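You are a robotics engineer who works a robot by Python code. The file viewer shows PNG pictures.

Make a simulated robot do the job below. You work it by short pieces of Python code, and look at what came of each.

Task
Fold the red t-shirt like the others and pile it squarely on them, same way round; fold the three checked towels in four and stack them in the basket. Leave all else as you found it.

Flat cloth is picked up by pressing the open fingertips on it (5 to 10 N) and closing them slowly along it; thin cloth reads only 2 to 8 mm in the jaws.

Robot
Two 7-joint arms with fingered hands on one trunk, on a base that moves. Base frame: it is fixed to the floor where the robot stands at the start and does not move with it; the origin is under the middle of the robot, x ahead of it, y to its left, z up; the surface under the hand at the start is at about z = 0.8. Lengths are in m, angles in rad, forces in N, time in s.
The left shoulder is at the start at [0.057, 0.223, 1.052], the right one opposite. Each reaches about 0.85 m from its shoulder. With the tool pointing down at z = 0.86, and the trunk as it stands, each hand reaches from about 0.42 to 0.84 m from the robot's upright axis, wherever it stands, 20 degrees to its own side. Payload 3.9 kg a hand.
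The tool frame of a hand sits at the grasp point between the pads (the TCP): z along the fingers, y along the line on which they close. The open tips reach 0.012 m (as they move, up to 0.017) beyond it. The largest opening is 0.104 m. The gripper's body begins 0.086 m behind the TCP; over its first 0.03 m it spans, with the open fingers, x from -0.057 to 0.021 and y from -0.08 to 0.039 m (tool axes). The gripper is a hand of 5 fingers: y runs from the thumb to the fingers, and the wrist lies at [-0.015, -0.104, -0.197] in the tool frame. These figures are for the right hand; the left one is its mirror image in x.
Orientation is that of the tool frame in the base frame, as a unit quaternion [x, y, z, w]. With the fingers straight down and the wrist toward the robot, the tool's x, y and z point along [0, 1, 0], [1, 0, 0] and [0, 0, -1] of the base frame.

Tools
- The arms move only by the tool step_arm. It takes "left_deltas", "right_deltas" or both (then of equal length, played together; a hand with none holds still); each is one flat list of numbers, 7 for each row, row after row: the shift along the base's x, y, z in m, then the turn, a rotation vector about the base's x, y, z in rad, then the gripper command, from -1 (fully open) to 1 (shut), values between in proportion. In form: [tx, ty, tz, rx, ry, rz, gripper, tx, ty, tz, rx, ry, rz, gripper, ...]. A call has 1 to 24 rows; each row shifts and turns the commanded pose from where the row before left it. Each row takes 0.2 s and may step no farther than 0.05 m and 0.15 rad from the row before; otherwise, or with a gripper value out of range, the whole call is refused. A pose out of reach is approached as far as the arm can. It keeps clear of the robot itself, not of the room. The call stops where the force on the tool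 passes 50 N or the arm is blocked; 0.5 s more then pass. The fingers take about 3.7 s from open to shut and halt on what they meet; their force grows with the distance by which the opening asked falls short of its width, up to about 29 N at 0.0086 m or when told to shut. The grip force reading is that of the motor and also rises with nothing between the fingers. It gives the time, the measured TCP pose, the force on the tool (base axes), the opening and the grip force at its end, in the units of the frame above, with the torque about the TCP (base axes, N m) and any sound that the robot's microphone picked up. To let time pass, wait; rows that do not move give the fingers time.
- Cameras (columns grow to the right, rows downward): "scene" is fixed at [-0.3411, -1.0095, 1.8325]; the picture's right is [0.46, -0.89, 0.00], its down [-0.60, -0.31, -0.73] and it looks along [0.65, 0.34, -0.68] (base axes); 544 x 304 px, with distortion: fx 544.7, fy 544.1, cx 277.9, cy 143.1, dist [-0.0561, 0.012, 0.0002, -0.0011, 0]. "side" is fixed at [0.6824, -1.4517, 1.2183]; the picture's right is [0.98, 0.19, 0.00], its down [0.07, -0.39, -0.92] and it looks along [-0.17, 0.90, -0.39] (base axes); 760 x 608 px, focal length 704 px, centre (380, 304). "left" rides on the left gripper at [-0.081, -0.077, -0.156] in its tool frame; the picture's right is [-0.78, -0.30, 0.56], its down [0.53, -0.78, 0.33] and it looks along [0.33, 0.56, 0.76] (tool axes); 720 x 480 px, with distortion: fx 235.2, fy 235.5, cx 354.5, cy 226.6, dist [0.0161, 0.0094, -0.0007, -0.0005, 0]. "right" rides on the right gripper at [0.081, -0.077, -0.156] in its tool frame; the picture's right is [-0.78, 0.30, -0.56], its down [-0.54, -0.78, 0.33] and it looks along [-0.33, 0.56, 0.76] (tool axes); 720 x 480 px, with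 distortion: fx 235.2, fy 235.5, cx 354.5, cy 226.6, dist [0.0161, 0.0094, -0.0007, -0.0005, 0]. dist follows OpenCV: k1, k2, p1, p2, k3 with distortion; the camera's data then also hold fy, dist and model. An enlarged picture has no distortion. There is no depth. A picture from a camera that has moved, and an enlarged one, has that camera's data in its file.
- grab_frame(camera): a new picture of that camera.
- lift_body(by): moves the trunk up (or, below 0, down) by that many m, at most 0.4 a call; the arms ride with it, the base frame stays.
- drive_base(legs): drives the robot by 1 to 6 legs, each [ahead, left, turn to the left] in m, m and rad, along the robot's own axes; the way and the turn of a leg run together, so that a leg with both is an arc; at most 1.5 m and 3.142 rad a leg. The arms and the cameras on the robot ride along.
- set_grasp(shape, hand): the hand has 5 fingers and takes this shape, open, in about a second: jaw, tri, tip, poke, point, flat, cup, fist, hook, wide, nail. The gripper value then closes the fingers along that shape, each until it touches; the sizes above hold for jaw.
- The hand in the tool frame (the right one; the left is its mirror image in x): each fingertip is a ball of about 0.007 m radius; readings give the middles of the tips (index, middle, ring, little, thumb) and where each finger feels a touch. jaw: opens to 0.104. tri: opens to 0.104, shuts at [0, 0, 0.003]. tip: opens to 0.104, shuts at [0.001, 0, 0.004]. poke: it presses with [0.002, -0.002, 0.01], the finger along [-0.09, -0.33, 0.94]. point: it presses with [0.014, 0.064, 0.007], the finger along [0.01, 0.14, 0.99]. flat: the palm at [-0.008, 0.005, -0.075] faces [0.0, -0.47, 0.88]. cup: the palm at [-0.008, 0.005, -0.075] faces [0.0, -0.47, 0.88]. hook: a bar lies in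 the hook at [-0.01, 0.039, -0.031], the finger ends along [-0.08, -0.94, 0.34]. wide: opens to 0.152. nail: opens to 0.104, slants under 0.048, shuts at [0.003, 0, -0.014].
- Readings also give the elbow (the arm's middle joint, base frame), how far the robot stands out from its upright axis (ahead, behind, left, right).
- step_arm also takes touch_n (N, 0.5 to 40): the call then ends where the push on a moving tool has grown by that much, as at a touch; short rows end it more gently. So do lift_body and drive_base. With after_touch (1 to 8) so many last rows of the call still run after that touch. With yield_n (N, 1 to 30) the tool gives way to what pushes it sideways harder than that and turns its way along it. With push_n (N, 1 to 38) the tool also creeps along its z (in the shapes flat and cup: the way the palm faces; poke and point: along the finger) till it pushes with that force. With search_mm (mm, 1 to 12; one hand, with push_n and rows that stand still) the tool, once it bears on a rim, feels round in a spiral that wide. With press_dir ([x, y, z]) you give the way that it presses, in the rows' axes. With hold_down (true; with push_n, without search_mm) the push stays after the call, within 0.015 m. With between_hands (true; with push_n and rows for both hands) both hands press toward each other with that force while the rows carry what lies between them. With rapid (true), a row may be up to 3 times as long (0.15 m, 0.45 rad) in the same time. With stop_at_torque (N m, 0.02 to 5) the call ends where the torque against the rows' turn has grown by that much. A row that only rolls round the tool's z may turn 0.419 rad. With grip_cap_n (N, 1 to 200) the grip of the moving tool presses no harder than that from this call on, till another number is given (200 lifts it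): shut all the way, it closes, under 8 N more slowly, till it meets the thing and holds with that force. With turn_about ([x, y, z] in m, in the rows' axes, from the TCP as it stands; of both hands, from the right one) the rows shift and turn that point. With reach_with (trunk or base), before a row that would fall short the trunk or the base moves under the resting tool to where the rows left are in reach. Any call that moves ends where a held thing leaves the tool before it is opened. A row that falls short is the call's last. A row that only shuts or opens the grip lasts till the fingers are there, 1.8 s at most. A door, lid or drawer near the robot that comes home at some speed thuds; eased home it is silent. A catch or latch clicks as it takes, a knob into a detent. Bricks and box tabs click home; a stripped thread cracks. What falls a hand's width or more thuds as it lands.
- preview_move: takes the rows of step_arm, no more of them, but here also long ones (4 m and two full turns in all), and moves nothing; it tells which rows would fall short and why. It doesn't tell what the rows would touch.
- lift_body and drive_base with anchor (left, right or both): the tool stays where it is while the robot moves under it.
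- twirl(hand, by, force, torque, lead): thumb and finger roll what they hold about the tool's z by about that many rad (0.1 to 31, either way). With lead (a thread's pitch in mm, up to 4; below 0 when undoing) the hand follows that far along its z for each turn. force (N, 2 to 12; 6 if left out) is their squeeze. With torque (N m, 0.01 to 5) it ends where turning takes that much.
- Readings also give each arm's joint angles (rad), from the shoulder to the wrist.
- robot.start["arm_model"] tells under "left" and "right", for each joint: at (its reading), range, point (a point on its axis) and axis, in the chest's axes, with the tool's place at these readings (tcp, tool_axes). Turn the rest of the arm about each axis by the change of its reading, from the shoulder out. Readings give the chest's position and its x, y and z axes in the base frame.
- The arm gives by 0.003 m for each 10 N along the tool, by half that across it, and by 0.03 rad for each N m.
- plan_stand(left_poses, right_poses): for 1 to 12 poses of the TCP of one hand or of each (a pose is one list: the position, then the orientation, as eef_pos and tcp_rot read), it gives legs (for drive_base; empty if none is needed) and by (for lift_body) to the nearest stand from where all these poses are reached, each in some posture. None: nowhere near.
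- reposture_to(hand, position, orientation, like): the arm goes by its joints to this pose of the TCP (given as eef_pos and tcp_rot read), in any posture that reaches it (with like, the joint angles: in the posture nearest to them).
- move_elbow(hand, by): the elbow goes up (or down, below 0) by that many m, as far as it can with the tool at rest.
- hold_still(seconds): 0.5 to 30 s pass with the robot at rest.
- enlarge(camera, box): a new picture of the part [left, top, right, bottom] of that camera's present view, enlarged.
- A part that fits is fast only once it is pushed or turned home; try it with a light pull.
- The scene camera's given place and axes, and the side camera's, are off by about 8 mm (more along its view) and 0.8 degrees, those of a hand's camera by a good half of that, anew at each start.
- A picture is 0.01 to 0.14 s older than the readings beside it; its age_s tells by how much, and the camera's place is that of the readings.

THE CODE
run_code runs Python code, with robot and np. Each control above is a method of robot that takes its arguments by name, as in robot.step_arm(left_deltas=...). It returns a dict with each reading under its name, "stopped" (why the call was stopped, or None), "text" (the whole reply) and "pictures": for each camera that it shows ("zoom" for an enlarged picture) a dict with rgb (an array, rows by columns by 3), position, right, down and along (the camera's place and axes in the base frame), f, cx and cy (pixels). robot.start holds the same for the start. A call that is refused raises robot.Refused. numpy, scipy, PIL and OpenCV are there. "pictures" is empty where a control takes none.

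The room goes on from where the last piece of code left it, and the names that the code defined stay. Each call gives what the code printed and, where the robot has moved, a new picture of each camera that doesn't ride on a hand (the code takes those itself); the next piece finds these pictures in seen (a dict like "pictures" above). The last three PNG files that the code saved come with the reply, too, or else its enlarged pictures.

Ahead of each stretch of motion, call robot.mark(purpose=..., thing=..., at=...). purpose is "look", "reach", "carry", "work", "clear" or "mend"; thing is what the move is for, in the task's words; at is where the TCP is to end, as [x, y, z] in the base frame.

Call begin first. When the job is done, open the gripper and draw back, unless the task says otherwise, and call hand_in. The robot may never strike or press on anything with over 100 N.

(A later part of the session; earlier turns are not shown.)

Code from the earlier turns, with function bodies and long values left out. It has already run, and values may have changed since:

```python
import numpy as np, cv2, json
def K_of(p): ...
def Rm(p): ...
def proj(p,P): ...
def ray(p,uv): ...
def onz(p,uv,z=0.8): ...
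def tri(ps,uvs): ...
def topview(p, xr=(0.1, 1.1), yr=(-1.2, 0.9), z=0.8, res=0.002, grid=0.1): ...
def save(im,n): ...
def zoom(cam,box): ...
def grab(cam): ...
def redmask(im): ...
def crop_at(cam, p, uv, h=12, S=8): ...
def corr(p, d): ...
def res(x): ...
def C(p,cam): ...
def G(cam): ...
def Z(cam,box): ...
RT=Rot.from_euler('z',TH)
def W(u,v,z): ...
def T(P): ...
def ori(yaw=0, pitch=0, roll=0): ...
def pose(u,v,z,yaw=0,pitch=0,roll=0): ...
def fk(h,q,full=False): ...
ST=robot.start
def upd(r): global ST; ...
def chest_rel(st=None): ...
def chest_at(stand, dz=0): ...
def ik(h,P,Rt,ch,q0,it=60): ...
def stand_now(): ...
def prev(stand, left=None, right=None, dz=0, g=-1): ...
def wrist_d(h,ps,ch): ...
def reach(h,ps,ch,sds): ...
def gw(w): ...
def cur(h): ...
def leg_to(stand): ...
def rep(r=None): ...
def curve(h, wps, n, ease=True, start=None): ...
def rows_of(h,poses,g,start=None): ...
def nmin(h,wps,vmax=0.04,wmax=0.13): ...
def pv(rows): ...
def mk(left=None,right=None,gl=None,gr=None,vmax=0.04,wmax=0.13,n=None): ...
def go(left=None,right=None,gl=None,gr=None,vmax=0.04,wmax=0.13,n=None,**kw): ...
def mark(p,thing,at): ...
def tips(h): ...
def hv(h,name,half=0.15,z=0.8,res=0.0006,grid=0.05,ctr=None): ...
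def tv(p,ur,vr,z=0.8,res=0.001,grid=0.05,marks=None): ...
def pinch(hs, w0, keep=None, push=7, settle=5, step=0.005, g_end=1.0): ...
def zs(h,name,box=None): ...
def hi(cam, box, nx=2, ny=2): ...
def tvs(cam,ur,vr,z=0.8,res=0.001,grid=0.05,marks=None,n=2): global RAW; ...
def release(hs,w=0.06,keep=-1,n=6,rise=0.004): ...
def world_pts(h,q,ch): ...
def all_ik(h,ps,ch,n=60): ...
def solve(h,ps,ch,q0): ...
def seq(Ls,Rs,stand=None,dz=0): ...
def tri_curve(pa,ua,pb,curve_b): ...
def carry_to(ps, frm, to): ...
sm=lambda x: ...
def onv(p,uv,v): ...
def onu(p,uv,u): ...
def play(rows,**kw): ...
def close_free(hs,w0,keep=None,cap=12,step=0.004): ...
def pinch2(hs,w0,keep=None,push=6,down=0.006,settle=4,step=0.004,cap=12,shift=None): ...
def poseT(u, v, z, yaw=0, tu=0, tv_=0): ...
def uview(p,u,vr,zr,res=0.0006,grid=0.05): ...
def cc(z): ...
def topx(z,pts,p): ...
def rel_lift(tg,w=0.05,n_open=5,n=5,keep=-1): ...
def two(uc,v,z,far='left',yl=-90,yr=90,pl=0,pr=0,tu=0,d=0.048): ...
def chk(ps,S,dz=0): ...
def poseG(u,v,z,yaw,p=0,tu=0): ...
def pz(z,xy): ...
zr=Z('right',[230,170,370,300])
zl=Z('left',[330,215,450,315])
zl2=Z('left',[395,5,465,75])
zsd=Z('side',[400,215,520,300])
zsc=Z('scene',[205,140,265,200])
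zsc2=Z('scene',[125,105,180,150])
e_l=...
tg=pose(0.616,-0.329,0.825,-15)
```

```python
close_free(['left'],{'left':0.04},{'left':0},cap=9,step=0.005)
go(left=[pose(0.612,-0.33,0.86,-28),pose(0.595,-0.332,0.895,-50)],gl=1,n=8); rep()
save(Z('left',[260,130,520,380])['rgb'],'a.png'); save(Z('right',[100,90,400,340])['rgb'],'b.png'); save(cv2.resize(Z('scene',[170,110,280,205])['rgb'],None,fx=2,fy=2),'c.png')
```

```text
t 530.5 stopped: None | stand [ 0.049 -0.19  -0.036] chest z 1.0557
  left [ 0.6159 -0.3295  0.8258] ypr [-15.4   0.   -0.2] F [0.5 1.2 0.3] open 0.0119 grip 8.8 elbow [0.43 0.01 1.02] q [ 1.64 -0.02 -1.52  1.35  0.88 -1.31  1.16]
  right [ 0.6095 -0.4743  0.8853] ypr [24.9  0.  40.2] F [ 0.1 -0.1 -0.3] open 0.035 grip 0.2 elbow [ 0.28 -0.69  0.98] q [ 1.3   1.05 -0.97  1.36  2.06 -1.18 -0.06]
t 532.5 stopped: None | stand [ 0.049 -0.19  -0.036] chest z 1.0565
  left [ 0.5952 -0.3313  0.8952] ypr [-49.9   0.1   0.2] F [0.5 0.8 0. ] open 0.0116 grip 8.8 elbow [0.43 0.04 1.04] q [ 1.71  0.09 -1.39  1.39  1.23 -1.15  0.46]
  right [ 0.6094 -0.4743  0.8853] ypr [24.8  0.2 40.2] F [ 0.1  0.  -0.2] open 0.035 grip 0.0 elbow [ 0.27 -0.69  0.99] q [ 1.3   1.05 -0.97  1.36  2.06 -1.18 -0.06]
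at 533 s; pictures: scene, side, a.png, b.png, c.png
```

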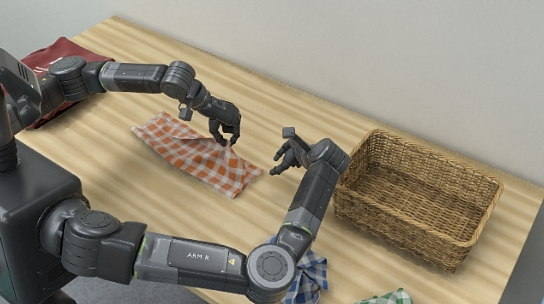

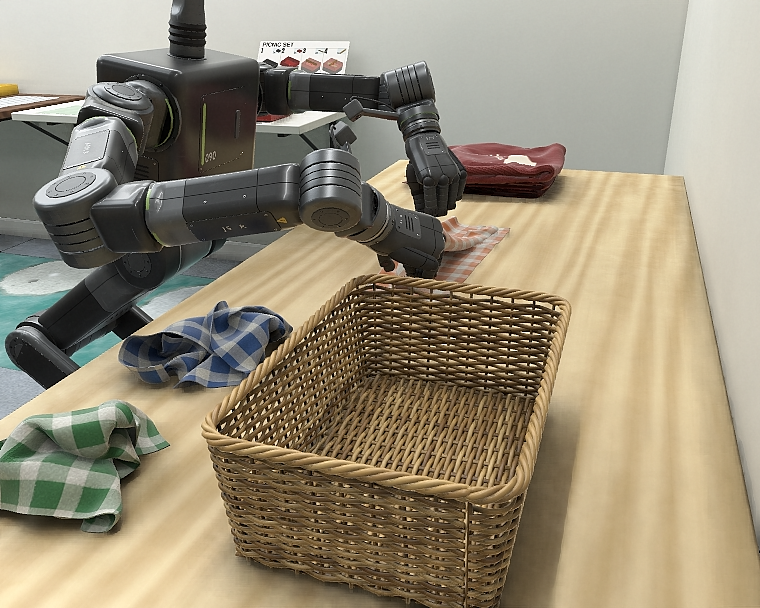

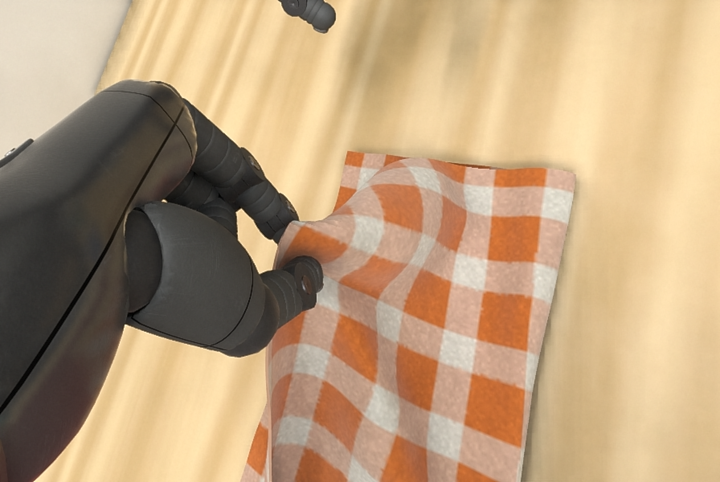

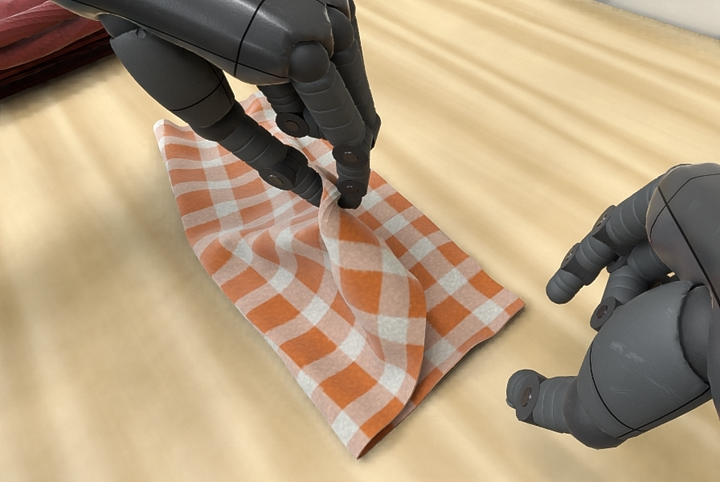

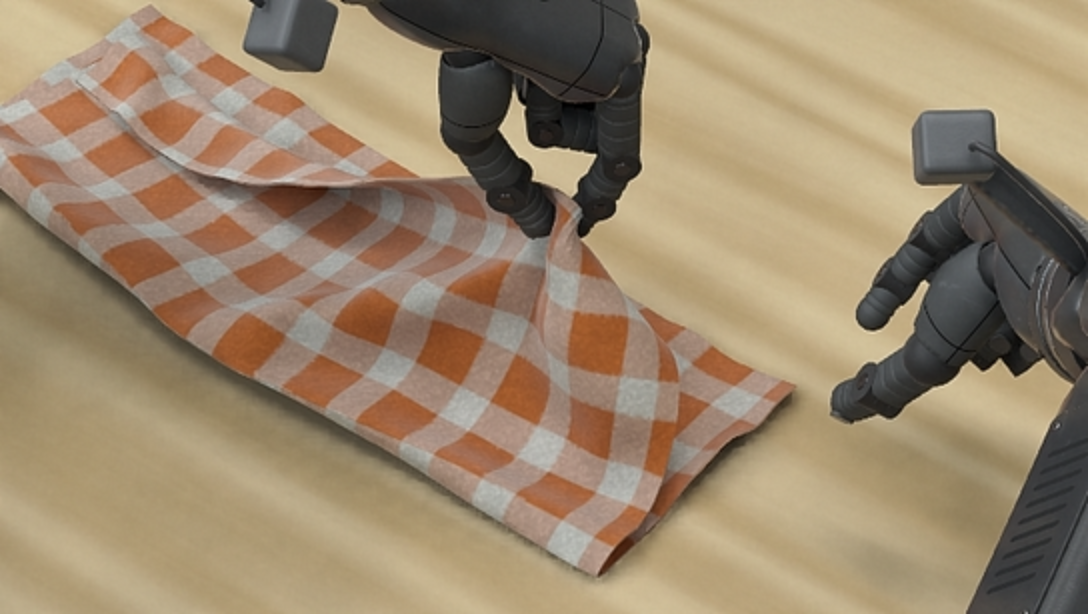

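```python
go(left=[pose(0.59,-0.33,0.905,-50,50)],gl=1,wmax=0.12); rep()
zr=Z('right',[130,110,400,340]); zsc=Z('scene',[200,125,280,200]); zl=Z('left',[290,150,500,340])
save(zl['rgb'],'a.png'); save(zr['rgb'],'b.png'); save(cv2.resize(zsc['rgb'],None,fx=2,fy=2),'c.png')
```

```text
t 535.3 stopped: None | stand [ 0.049 -0.19  -0.036] chest z 1.0555
  left [ 0.59   -0.3298  0.9044] ypr [-49.6  49.8  -0.4] F [0.7 1.  0.3] open 0.0116 grip 9.5 elbow [0.37 0.13 0.88] q [ 1.14  0.35 -1.18  1.87  0.09 -0.56  0.92]
  right [ 0.6094 -0.4744  0.8853] ypr [24.9  0.  40.2] F [ 0.2  0.  -0.3] open 0.035 grip 0.0 elbow [ 0.28 -0.69  0.98] q [ 1.3   1.05 -0.97  1.36  2.06 -1.18 -0.06]
at 536 s; pictures: scene, side, a.png, b.png, c.png
```

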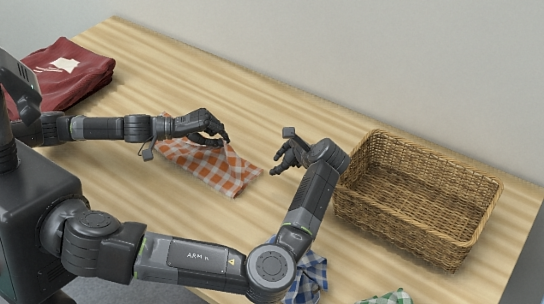

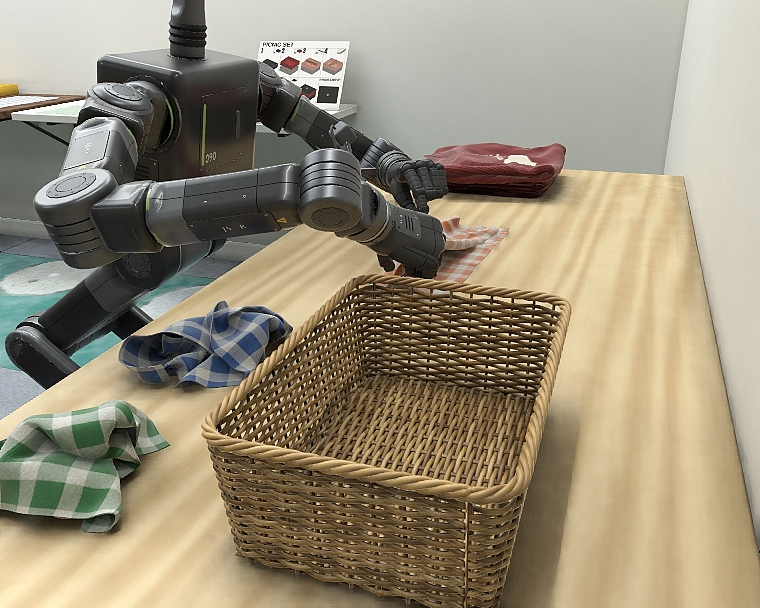

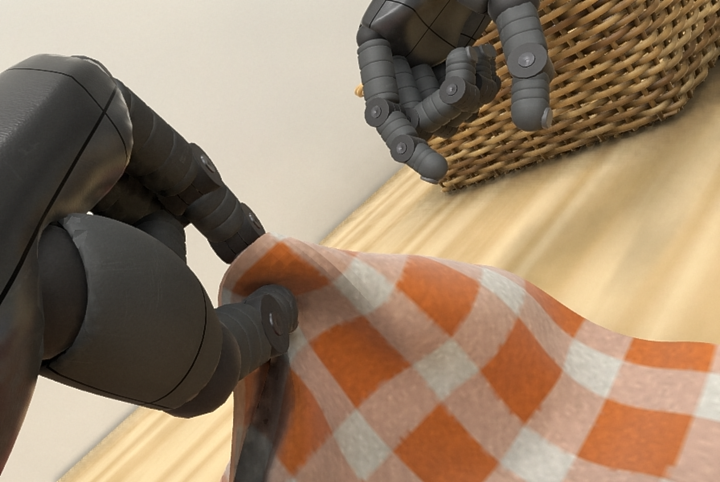

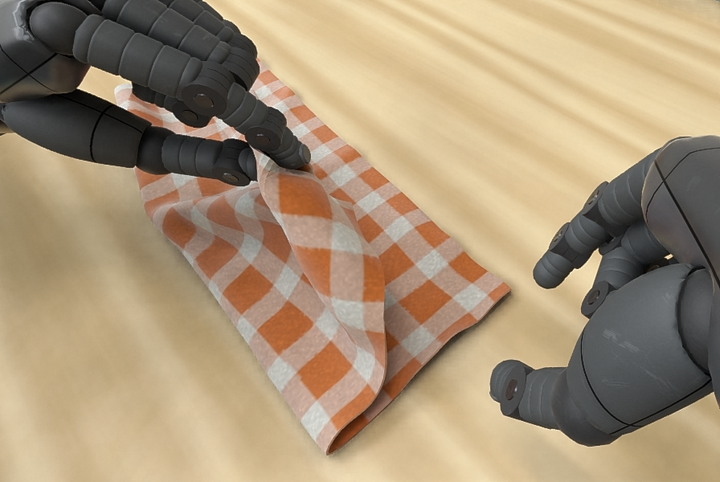

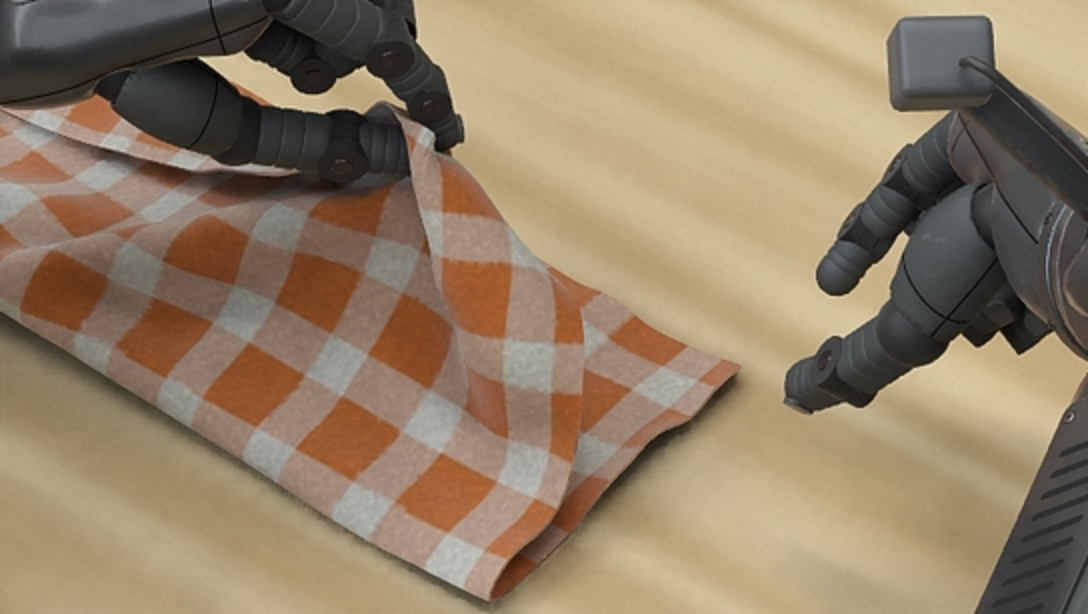

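```python
zr2=Z('right',[200,170,310,290]); zsc2=Z('scene',[222,140,252,180])
save(zr2['rgb'],'a.png'); save(cv2.resize(zsc2['rgb'],None,fx=2,fy=2),'b.png'); save(Z('side',[400,180,490,270])['rgb'],'c.png')
es=[(x/2,y/2) for x,y in [(505,560),(550,520),(570,480),(580,420),(584,360),(583,310),(590,292),(560,272),(520,240),(480,190),(445,155)]]
for a in [(345,425),(378,395),(387,350),(385,310),(383,270),(368,238),(356,222),(354,205)]: print(a,tri_curve(zr,a,zsc,es))
print(tips('left')[[0,4]])
```

```text
(345, 425) (array([ 0.535, -0.433,  0.862]), array([0.2, 0.2]))
(378, 395) (array([ 0.551, -0.418,  0.835]), array([0.3, 0.2]))
(387, 350) (array([ 0.567, -0.41 ,  0.848]), array([0.1, 0.2]))
(385, 310) (array([ 0.578, -0.404,  0.864]), array([0.3, 0.2]))
(383, 270) (array([ 0.589, -0.392,  0.874]), array([0.2, 0.3]))
(368, 238) (array([ 0.596, -0.368,  0.87 ]), array([0.2, 0.2]))
(356, 222) (array([ 0.598, -0.359,  0.874]), array([0. , 0.2]))
(354, 205) (array([ 0.604, -0.346,  0.873]), array([0.2, 0.2]))
[[ 0.59207957 -0.33493568  0.90754266]
 [ 0.58663271 -0.32744407  0.89832814]]
at 536 s; pictures: a.png, b.png, c.png
```

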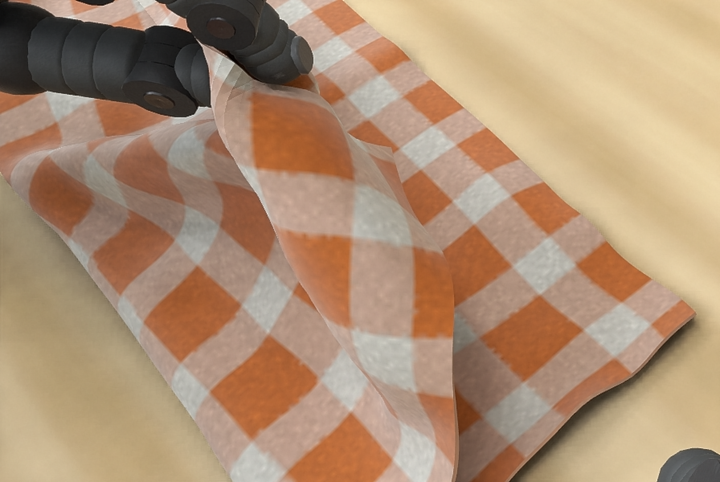

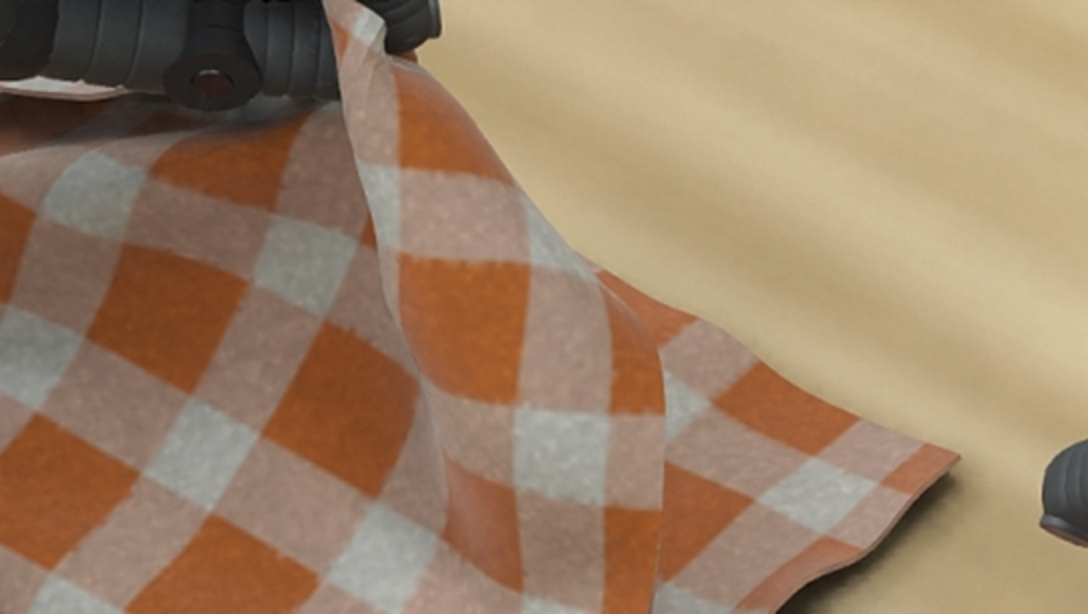

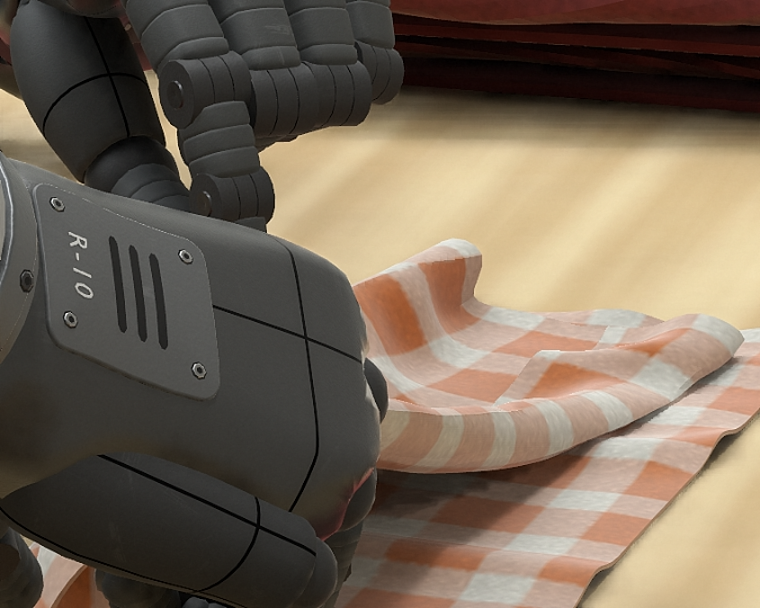

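```python
rows=[[0,0,0,0,0,0,gw(0.035)]]*6
play({'left':np.array(rows,float)}); 
go(left=[pose(0.60,-0.30,0.915,-45,15)],gl=gw(0.045)); rep()
save(tvs('scene',(0.46,0.73),(-0.47,0.05),0.806,0.0005,0.05),'a.png'); save(Z('right',[100,90,400,340])['rgb'],'b.png')
```

```text
t 539.3 stopped: None | stand [ 0.049 -0.19  -0.036] chest z 1.0567
  left [ 0.5998 -0.3005  0.9147] ypr [-45.1  15.1   0.3] F [0.5 0.5 0.5] open 0.0436 grip 0.0 elbow [0.43 0.11 1.02] q [ 1.65  0.29 -1.37  1.7   0.95 -1.01  0.71]
  right [ 0.6095 -0.4743  0.8852] ypr [24.9  0.  40.2] F [ 0.1 -0.1  0. ] open 0.035 grip 0.1 elbow [ 0.27 -0.69  0.99] q [ 1.3   1.05 -0.97  1.36  2.06 -1.18 -0.06]
at 539 s; pictures: scene, side, a.png, b.png
```

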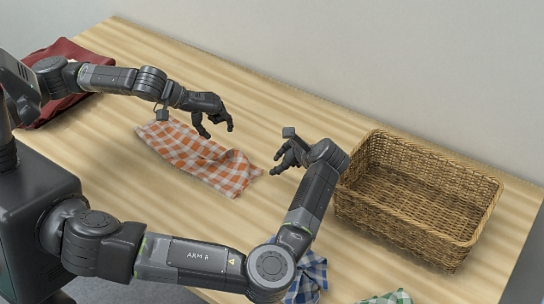

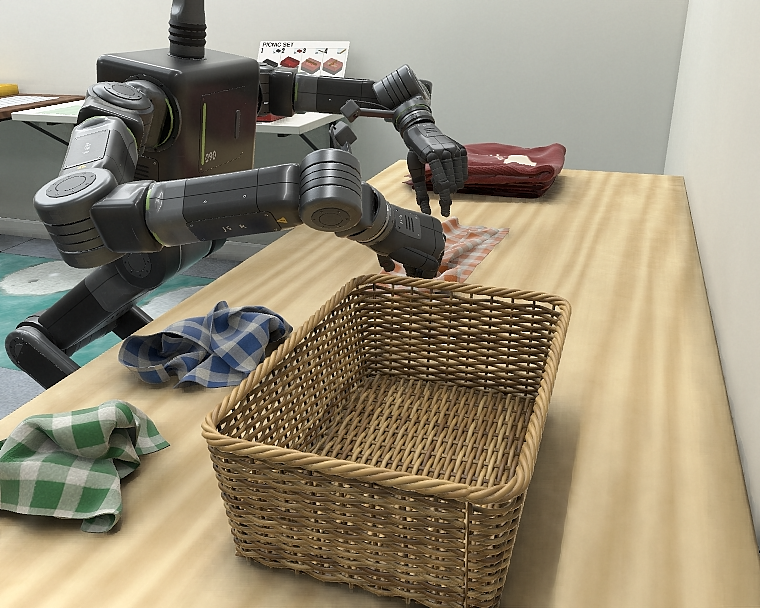

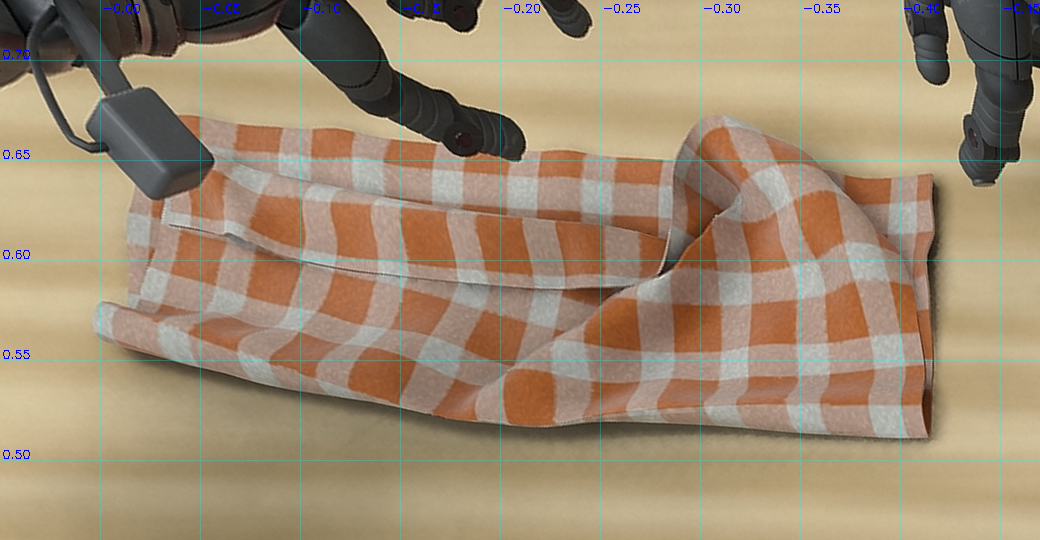

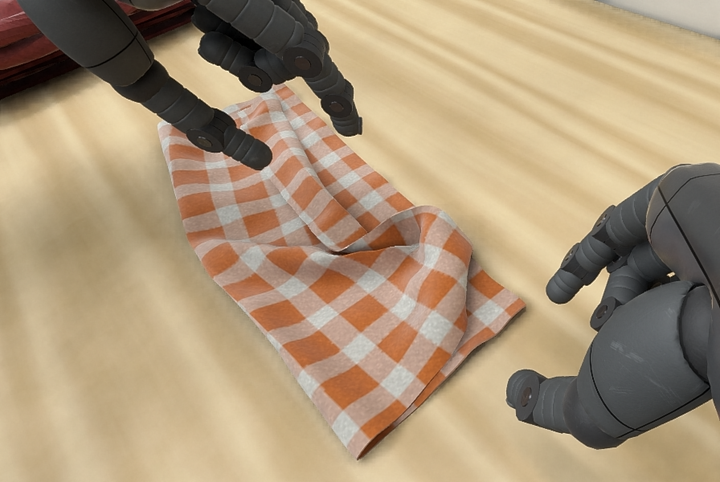

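```python
zr=Z('right',[220,170,360,300]); zl=G('left'); zsc=Z('scene',[205,135,275,200]); zsc2=Z('scene',[135,100,190,145])
save(np.hstack([tv(p,(0.56,0.70),(-0.44,-0.28),0.803,0.0003,0.02) for p in (zr,zsc,zl)]),'a.png')
save(np.hstack([tv(p,(0.58,0.72),(-0.12,0.02),0.803,0.0003,0.02) for p in (zsc2,G('right'),Z('side',[460,205,530,260]))]),'b.png'); save(zl['rgb'],'c.png')
```

```text
at 539 s; pictures: a.png, b.png, c.png
```

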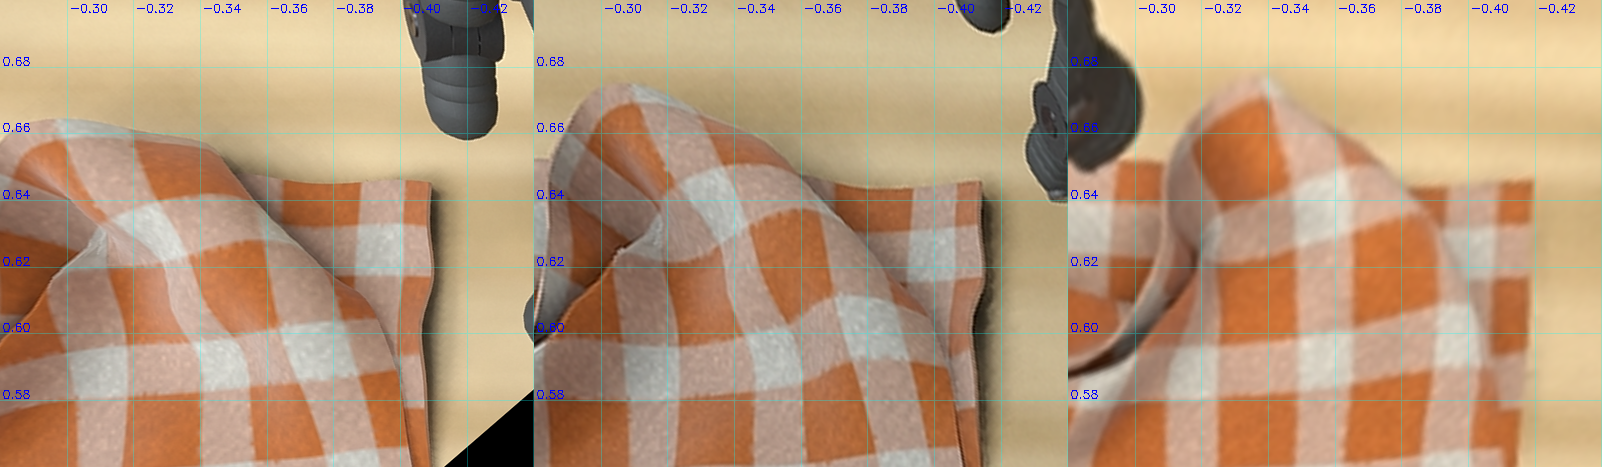

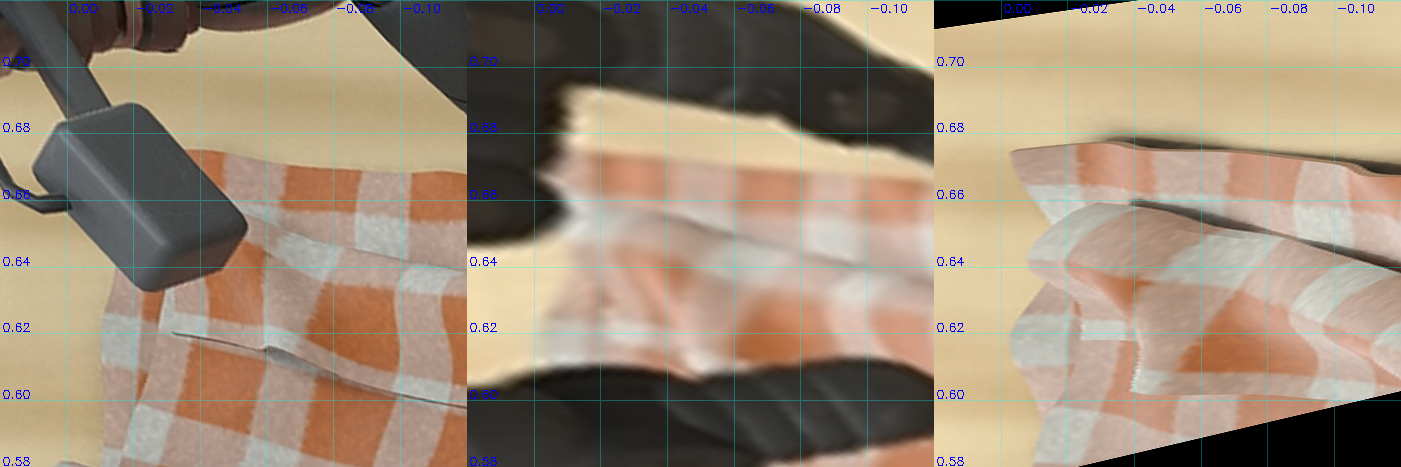

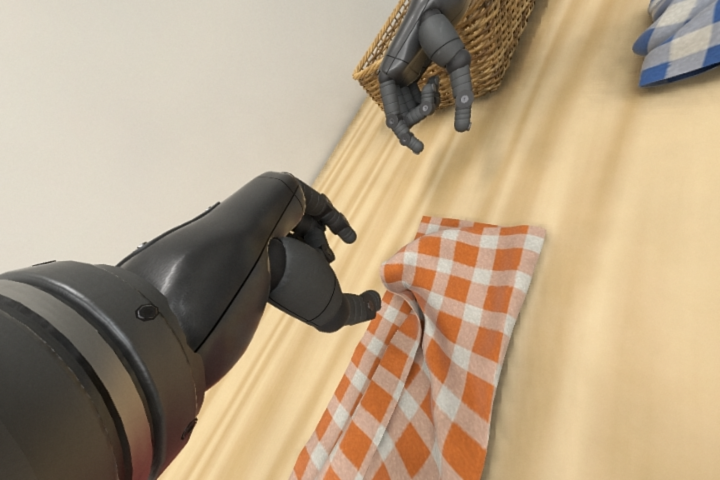

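```python
vl,vr=-0.04,-0.385
Ls=[poseT(0.64,-0.15,0.90,-70),poseT(0.665,-0.041,0.82,-95),poseT(0.62,vl,0.95,-85,10),poseT(0.68,vl,1.09,-72,30),poseT(0.53,vl,0.935,-75,25),poseT(0.43,vl,0.88,-80,15),poseT(0.54,vl,0.92,-85,10),poseT(0.665,vl,0.82,-90,0)]
Rs=[poseT(0.63,-0.42,0.86,65),poseT(0.634,-0.385,0.82,86),poseT(0.61,vr,0.95,80,10),poseT(0.68,vr,1.09,72,30),poseT(0.53,vr,0.935,75,25),poseT(0.43,vr,0.88,80,15),poseT(0.54,vr,0.92,85,10),poseT(0.665,vr,0.82,90,0)]
print(seq(Ls,Rs))
ch=chest_at(stand_now())
for h,ps in (('left',Ls),('right',Rs)):
    q=np.array(ST[h+'_joint angles'])
    for p in ps:
        q,e=solve(h,p,ch,q); print(h,np.round(q,2),round(e,4))
```

```text
[]
left [ 1.69  0.47 -1.34  1.35  1.72 -1.16 -0.39] 0.0001
left [ 1.56  0.47 -1.28  0.92  1.93 -1.43 -1.27] 0.0001
left [ 1.72  0.74 -1.23  1.48  1.86 -1.3  -0.81] 0.0
left [ 1.91  0.71 -1.18  1.44  1.67 -1.16 -0.66] 0.0
left [ 1.65  1.09 -1.26  2.16  1.49 -0.95 -0.35] 0.0
left [ 1.57  1.22 -1.31  2.39  1.55 -0.96 -0.31] 0.0
left [ 1.68  0.94 -1.28  1.86  1.84 -1.17 -0.65] 0.0
left [ 1.58  0.52 -1.34  0.99  1.96 -1.35 -1.18] 0.0001
right [ 1.43  0.85 -1.06  1.44  1.7  -1.28 -0.63] 0.0
right [ 1.41  0.68 -1.09  1.23  1.79 -1.4  -1.04] 0.0
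right [ 1.57  0.83 -1.01  1.55  1.77 -1.38 -0.75] 0.0
right [ 1.78  0.74 -0.95  1.42  1.6  -1.29 -0.74] 0.0
right [ 1.39  1.17 -0.95  2.14  1.57 -1.04 -0.51] 0.0
right [ 1.27  1.34 -0.98  2.36  1.67 -1.01 -0.5 ] 0.0
right [ 1.45  0.99 -0.97  1.84  1.8  -1.33 -0.72] 0.0
right [ 1.47  0.56 -1.09  0.97  1.8  -1.48 -1.22] 0.0001
at 539 s; pictures: scene, side
```

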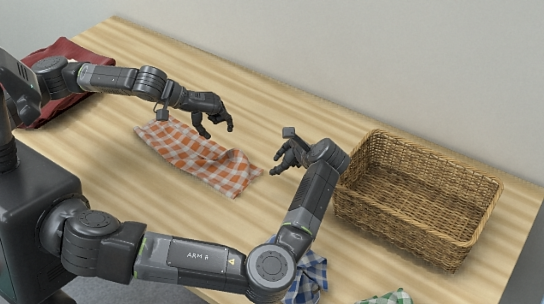

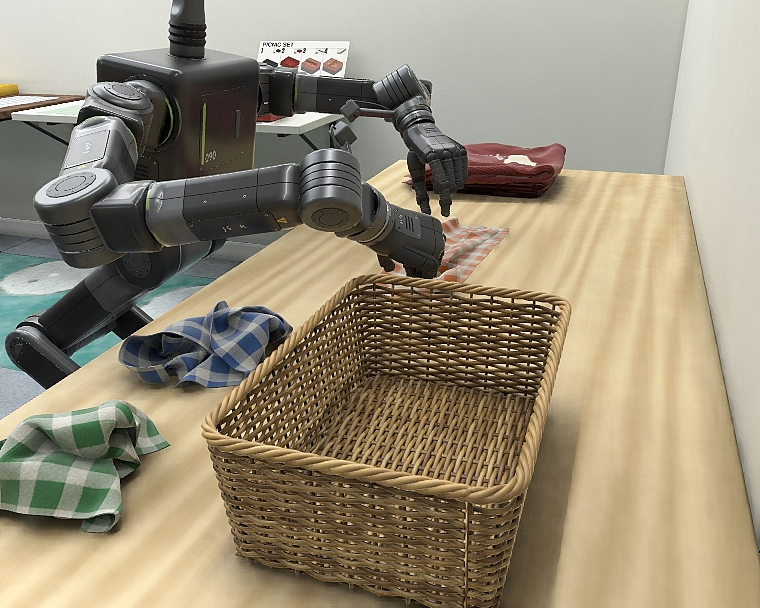

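```python
Ls=[poseT(0.645,-0.13,0.885,-78),poseT(0.664,-0.042,0.826,-95)]
Rs=[poseT(0.628,-0.425,0.865,65,0,12),poseT(0.634,-0.393,0.826,88)]
mark('mend','orange checked towel',Rs[-1])
go(left=Ls,right=Rs,gl=gw(0.035),gr=gw(0.013),vmax=0.035); rep()
a=[]
for h,vr_ in (('left',(-0.10,0.02)),('right',(-0.45,-0.33))):
    z=Z(h,[280,170,460,350] if h=='left' else [260,170,440,350]); im=tv(z,(0.59,0.71),vr_,0.804,0.00025,0.02,marks=tips(h)[[0,4]]); a.append(np.hstack([z['rgb'][:480],im[:480,:480]]))
save(np.vstack(a),'a.png')
```

```text
t 543.4 stopped: None | stand [ 0.049 -0.19  -0.036] chest z 1.0558
  left [ 0.6646 -0.042   0.8261] ypr [-94.9   0.2  -0.1] F [0.2 0.7 0.8] open 0.035 grip 0.0 elbow [0.4  0.17 1.  ] q [ 1.55  0.48 -1.23  0.94  1.9  -1.46 -1.24]
  right [ 0.6345 -0.3918  0.8266] ypr [88.   0.2 -0.1] F [ 0.2 -0.1 -0.1] open 0.0149 grip 0.1 elbow [ 0.36 -0.61  0.98] q [ 1.42  0.68 -1.07  1.22  1.8  -1.44 -1.08]
at 543 s; pictures: scene, side, a.png
```

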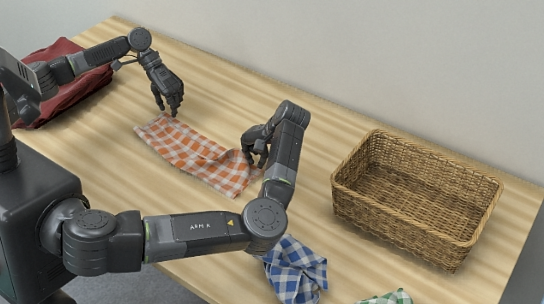

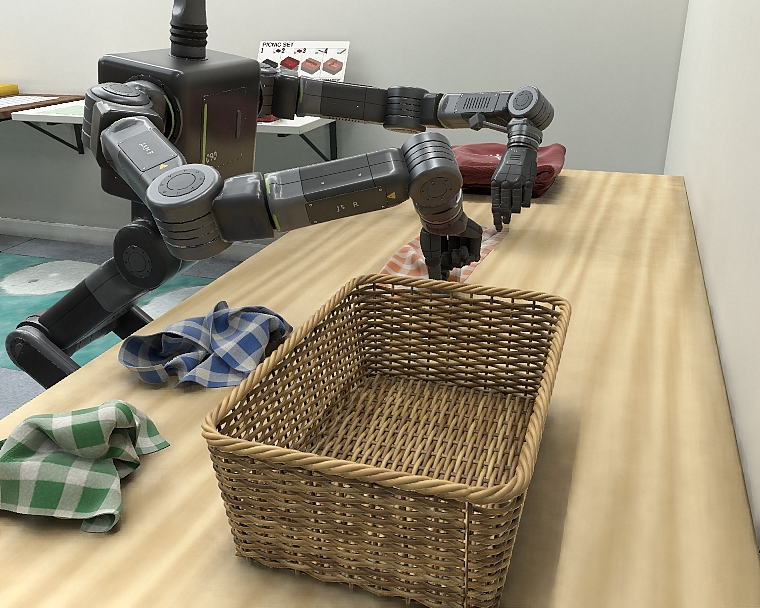

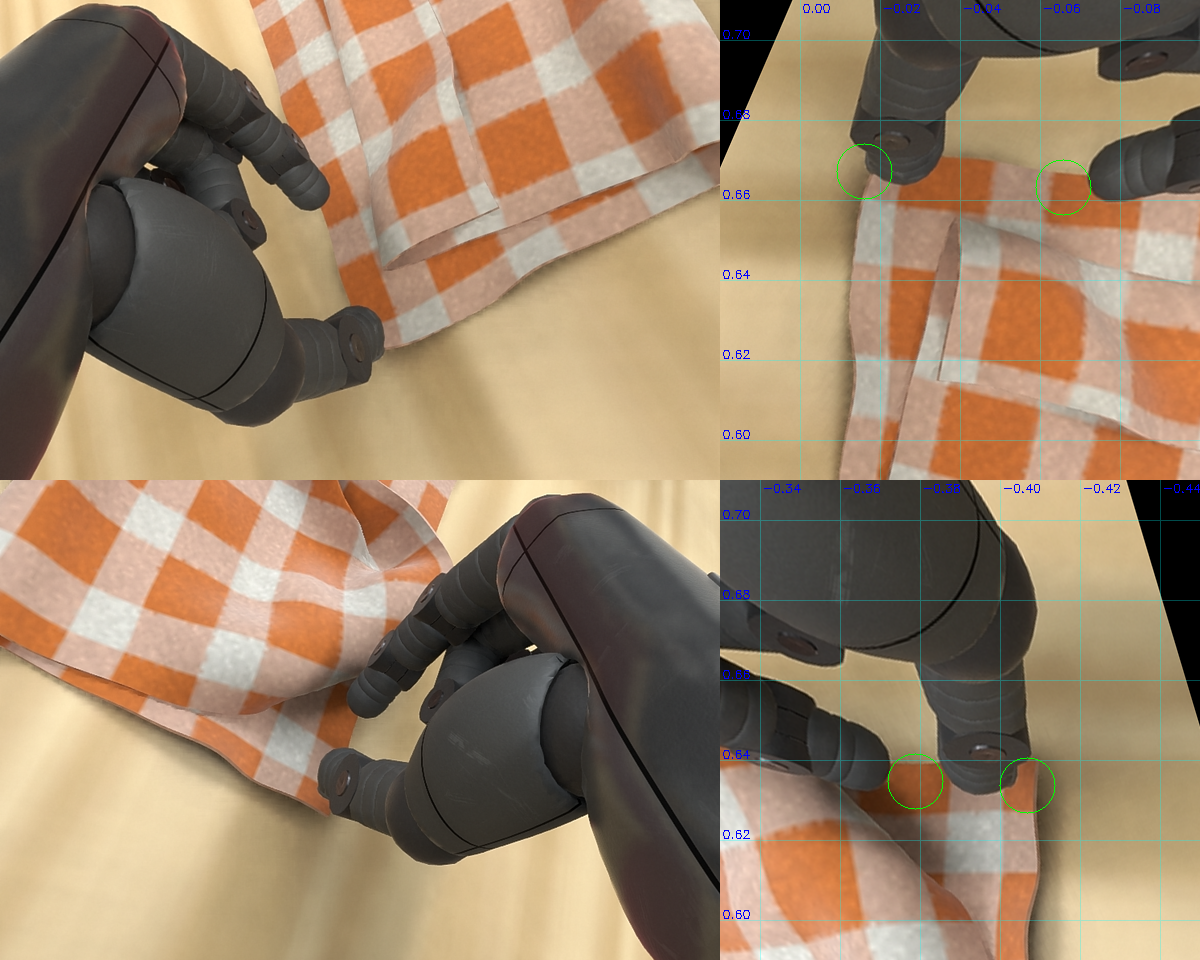

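```python
dl=RT.apply([-0.007,-0.006,-0.0095]); dr=RT.apply([-0.0055,0.004,-0.011])
Lr_=[list(dl/2)+[0,0,0,gw(0.035)]]*2+[[0,0,0,0,0,0,gw(0.035)]]*4
Rr_=[list(dr/2)+[0,0,0,gw(0.013)]]*2+[list(RT.apply([0,0.0024,0]))+[0,0,0,gw(w)] for w in (0.019,0.024,0.029,0.034)]
play({'left':np.array(Lr_),'right':np.array(Rr_)}); rep()
a=[]
for h in ('left','right'): a.append(Z(h,[280,170,460,350] if h=='left' else [260,170,440,350])['rgb'])
save(np.hstack(a),'a.png')
```

```text
t 545.0 stopped: None | stand [ 0.049 -0.19  -0.036] chest z 1.0564
  left [ 0.6575 -0.0473  0.8168] ypr [-94.9   0.2  -0.1] F [0.9 0.6 0.6] open 0.035 grip 0.1 elbow [0.4  0.17 0.99] q [ 1.52  0.49 -1.23  0.99  1.89 -1.43 -1.22]
  right [ 0.6289 -0.3783  0.8151] ypr [88.   0.2 -0.1] F [ 0.  -0.1 -0.2] open 0.0323 grip 0.0 elbow [ 0.36 -0.61  0.97] q [ 1.41  0.69 -1.1   1.25  1.81 -1.39 -1.05]
at 545 s; pictures: scene, side, a.png
```

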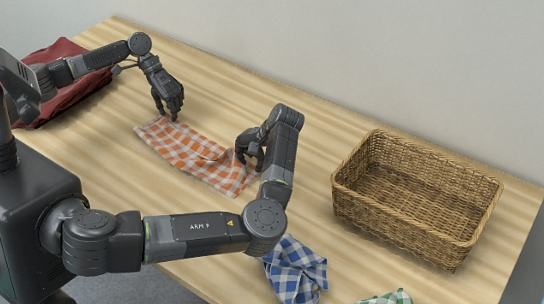

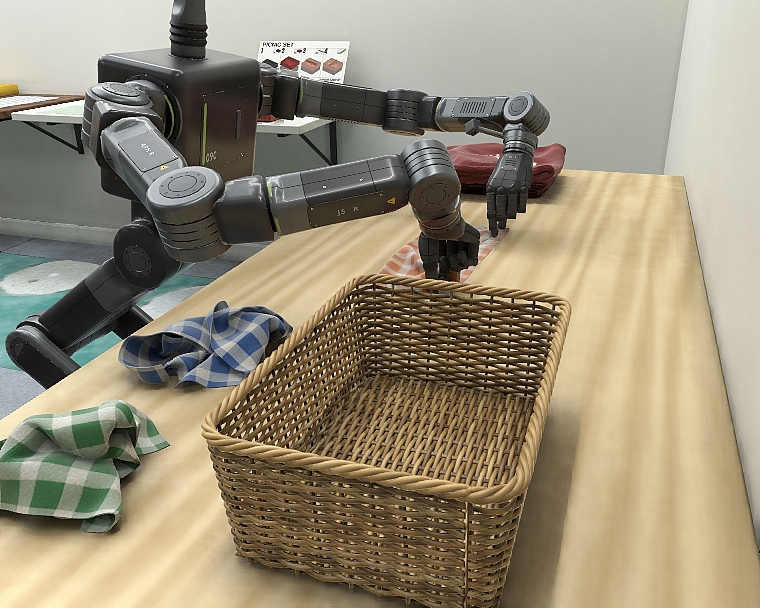

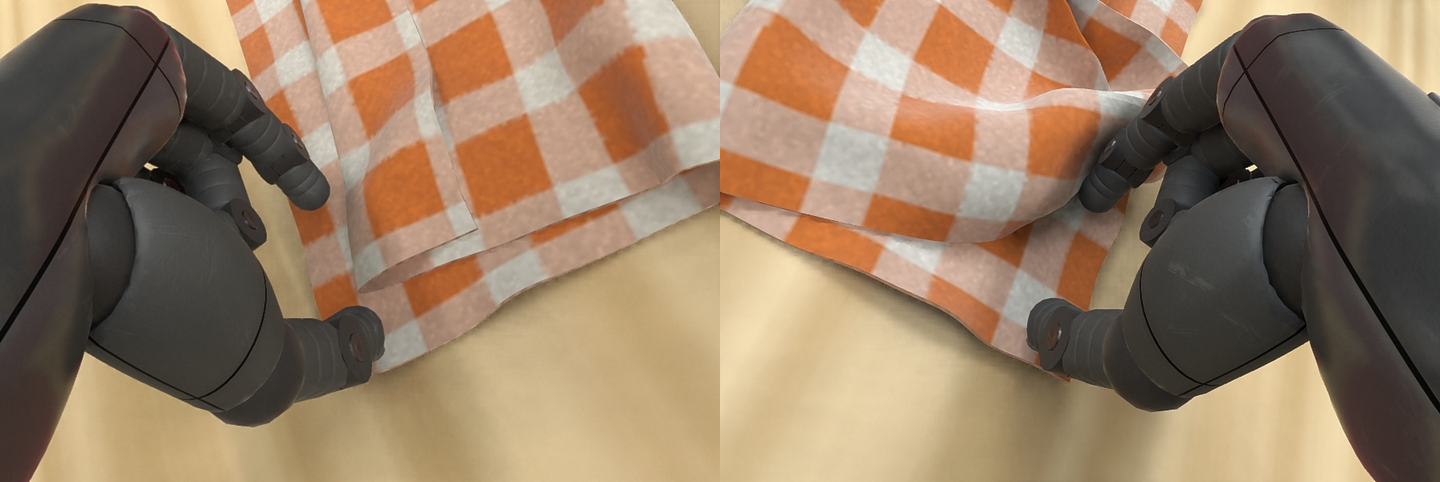

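```python
pinch2(['left','right'],{'left':0.035,'right':0.034},{'left':1,'right':1},push=6,down=0.002,cap=11,step=0.004,settle=3,shift={'left':(0.0015,0),'right':(0,0)})
L=T(ST['left_eef_pos']);R_=T(ST['right_eef_pos'])
mark('work','orange checked towel',poseT(0.68,-0.385,1.09))
go(left=[poseT(L[0]+0.004,L[1],0.855,-93,5)],right=[poseT(R_[0]+0.008,R_[1]-0.002,0.855,87,5)],gl=1,gr=1,n=5); rep()
a=[]
for h in ('left','right'): a.append(Z(h,[280,170,460,350] if h=='left' else [260,170,440,350])['rgb'])
save(np.hstack(a),'a.png'); save(Z('side',[400,190,540,300])['rgb'],'b.png')
```

```text
t 546.3 stopped: None | stand [ 0.049 -0.19  -0.036] chest z 1.0566
  left [ 0.6585 -0.0477  0.8127] ypr [-94.9   0.2   0.1] F [-0.2  1.6  7.2] open 0.0356 grip 0.0 elbow [0.4  0.17 0.99] q [ 1.52  0.48 -1.23  0.98  1.88 -1.42 -1.24]
  right [ 0.6285 -0.3778  0.8125] ypr [88.   0.2 -0.2] F [ 0.9 -1.2  6. ] open 0.0353 grip 0.1 elbow [ 0.36 -0.61  0.97] q [ 1.4   0.68 -1.1   1.25  1.8  -1.39 -1.06]
t 548.8 stopped: None | stand [ 0.049 -0.19  -0.036] chest z 1.0565
  left [ 0.6571 -0.0633  0.811 ] ypr [-94.9   0.2   0. ] F [0.6 1.9 5. ] open 0.0122 grip 11.9 elbow [0.4  0.16 0.99] q [ 1.51  0.46 -1.23  0.99  1.87 -1.41 -1.21]
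  right [ 0.6295 -0.3641  0.8106] ypr [87.9  0.2 -0.2] F [-0.5 -1.8  6.3] open 0.0142 grip 10.7 elbow [ 0.37 -0.6   0.97] q [ 1.4   0.66 -1.1   1.25  1.79 -1.37 -1.03]
t 550.4 stopped: None | stand [ 0.049 -0.19  -0.036] chest z 1.0564
  left [ 0.6615 -0.0637  0.8524] ypr [-93.2  -0.1   4.5] F [0.9 0.9 0.2] open 0.0096 grip 11.0 elbow [0.4  0.18 1.  ] q [ 1.56  0.51 -1.2   1.11  1.83 -1.38 -1.12]
  right [ 0.6371 -0.3663  0.8525] ypr [87.3 -0.1 -4.8] F [ 0.1 -0.2 -0.4] open 0.0139 grip 11.3 elbow [ 0.37 -0.61  0.99] q [ 1.46  0.69 -1.07  1.32  1.76 -1.38 -0.99]
at 550 s; pictures: scene, side, a.png, b.png
```

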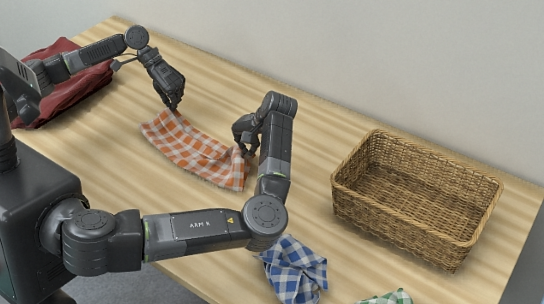

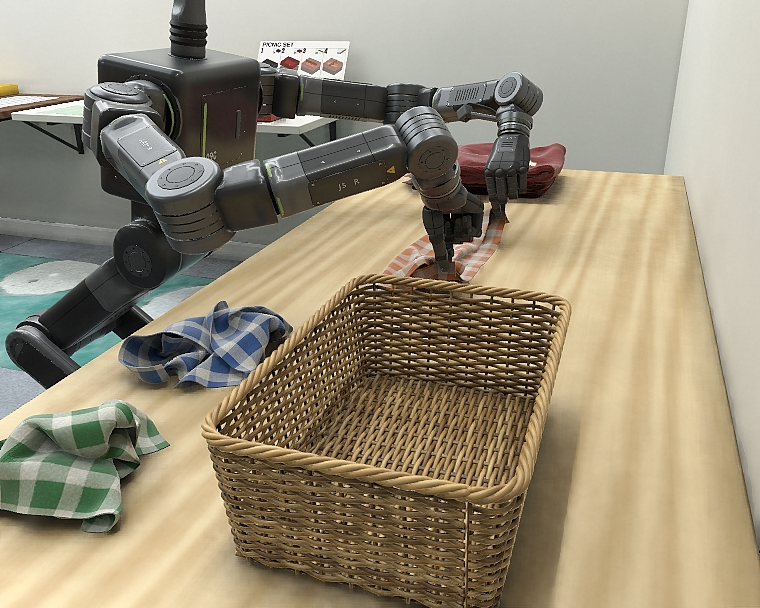

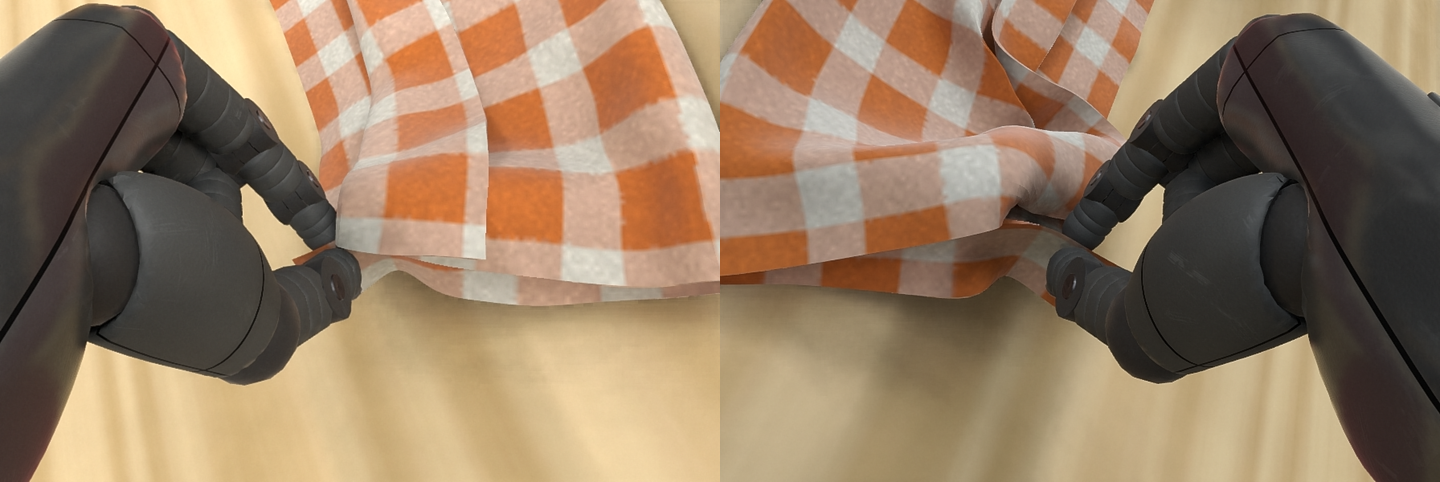

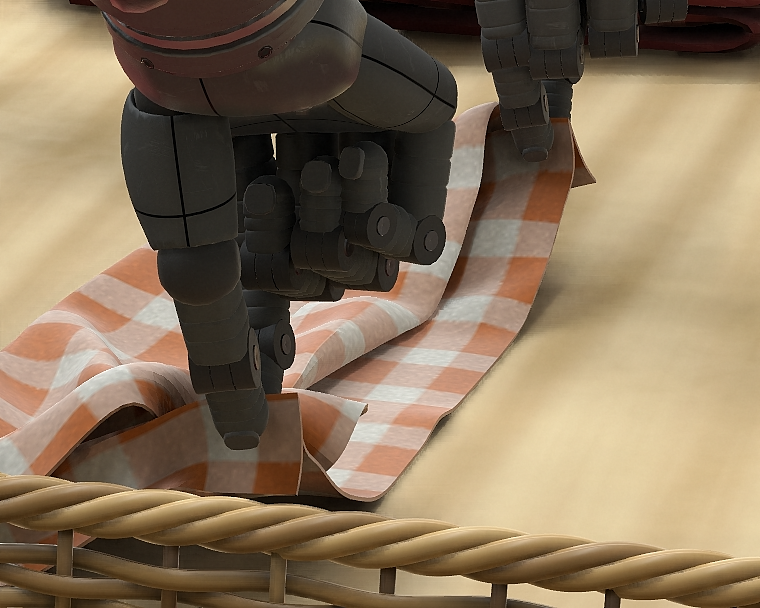

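```python
go(left=[poseT(0.665,-0.056,0.93,-85,12)],right=[poseT(0.65,-0.372,0.93,82,12)],gl=1,gr=1,n=6); rep()
a=[]
for h in ('left','right'): a.append(Z(h,[280,130,520,380] if h=='left' else [200,130,440,380])['rgb'])
save(np.hstack(a),'a.png'); save(Z('side',[390,150,540,300])['rgb'],'b.png')
```

```text
t 552.1 stopped: None | stand [ 0.049 -0.19  -0.036] chest z 1.056
  left [ 0.6646 -0.0561  0.9297] ypr [-85.    0.7  11.9] F [0.5 0.6 0.5] open 0.0096 grip 10.8 elbow [0.38 0.21 1.04] q [ 1.66  0.62 -1.18  1.31  1.78 -1.3  -0.9 ]
  right [ 0.6505 -0.3713  0.9299] ypr [ 82.    2.  -11.8] F [ 0.2  0.3 -0.7] open 0.0139 grip 11.2 elbow [ 0.36 -0.62  1.01] q [ 1.56  0.73 -1.03  1.41  1.73 -1.35 -0.87]
at 553 s; pictures: scene, side, a.png, b.png
```

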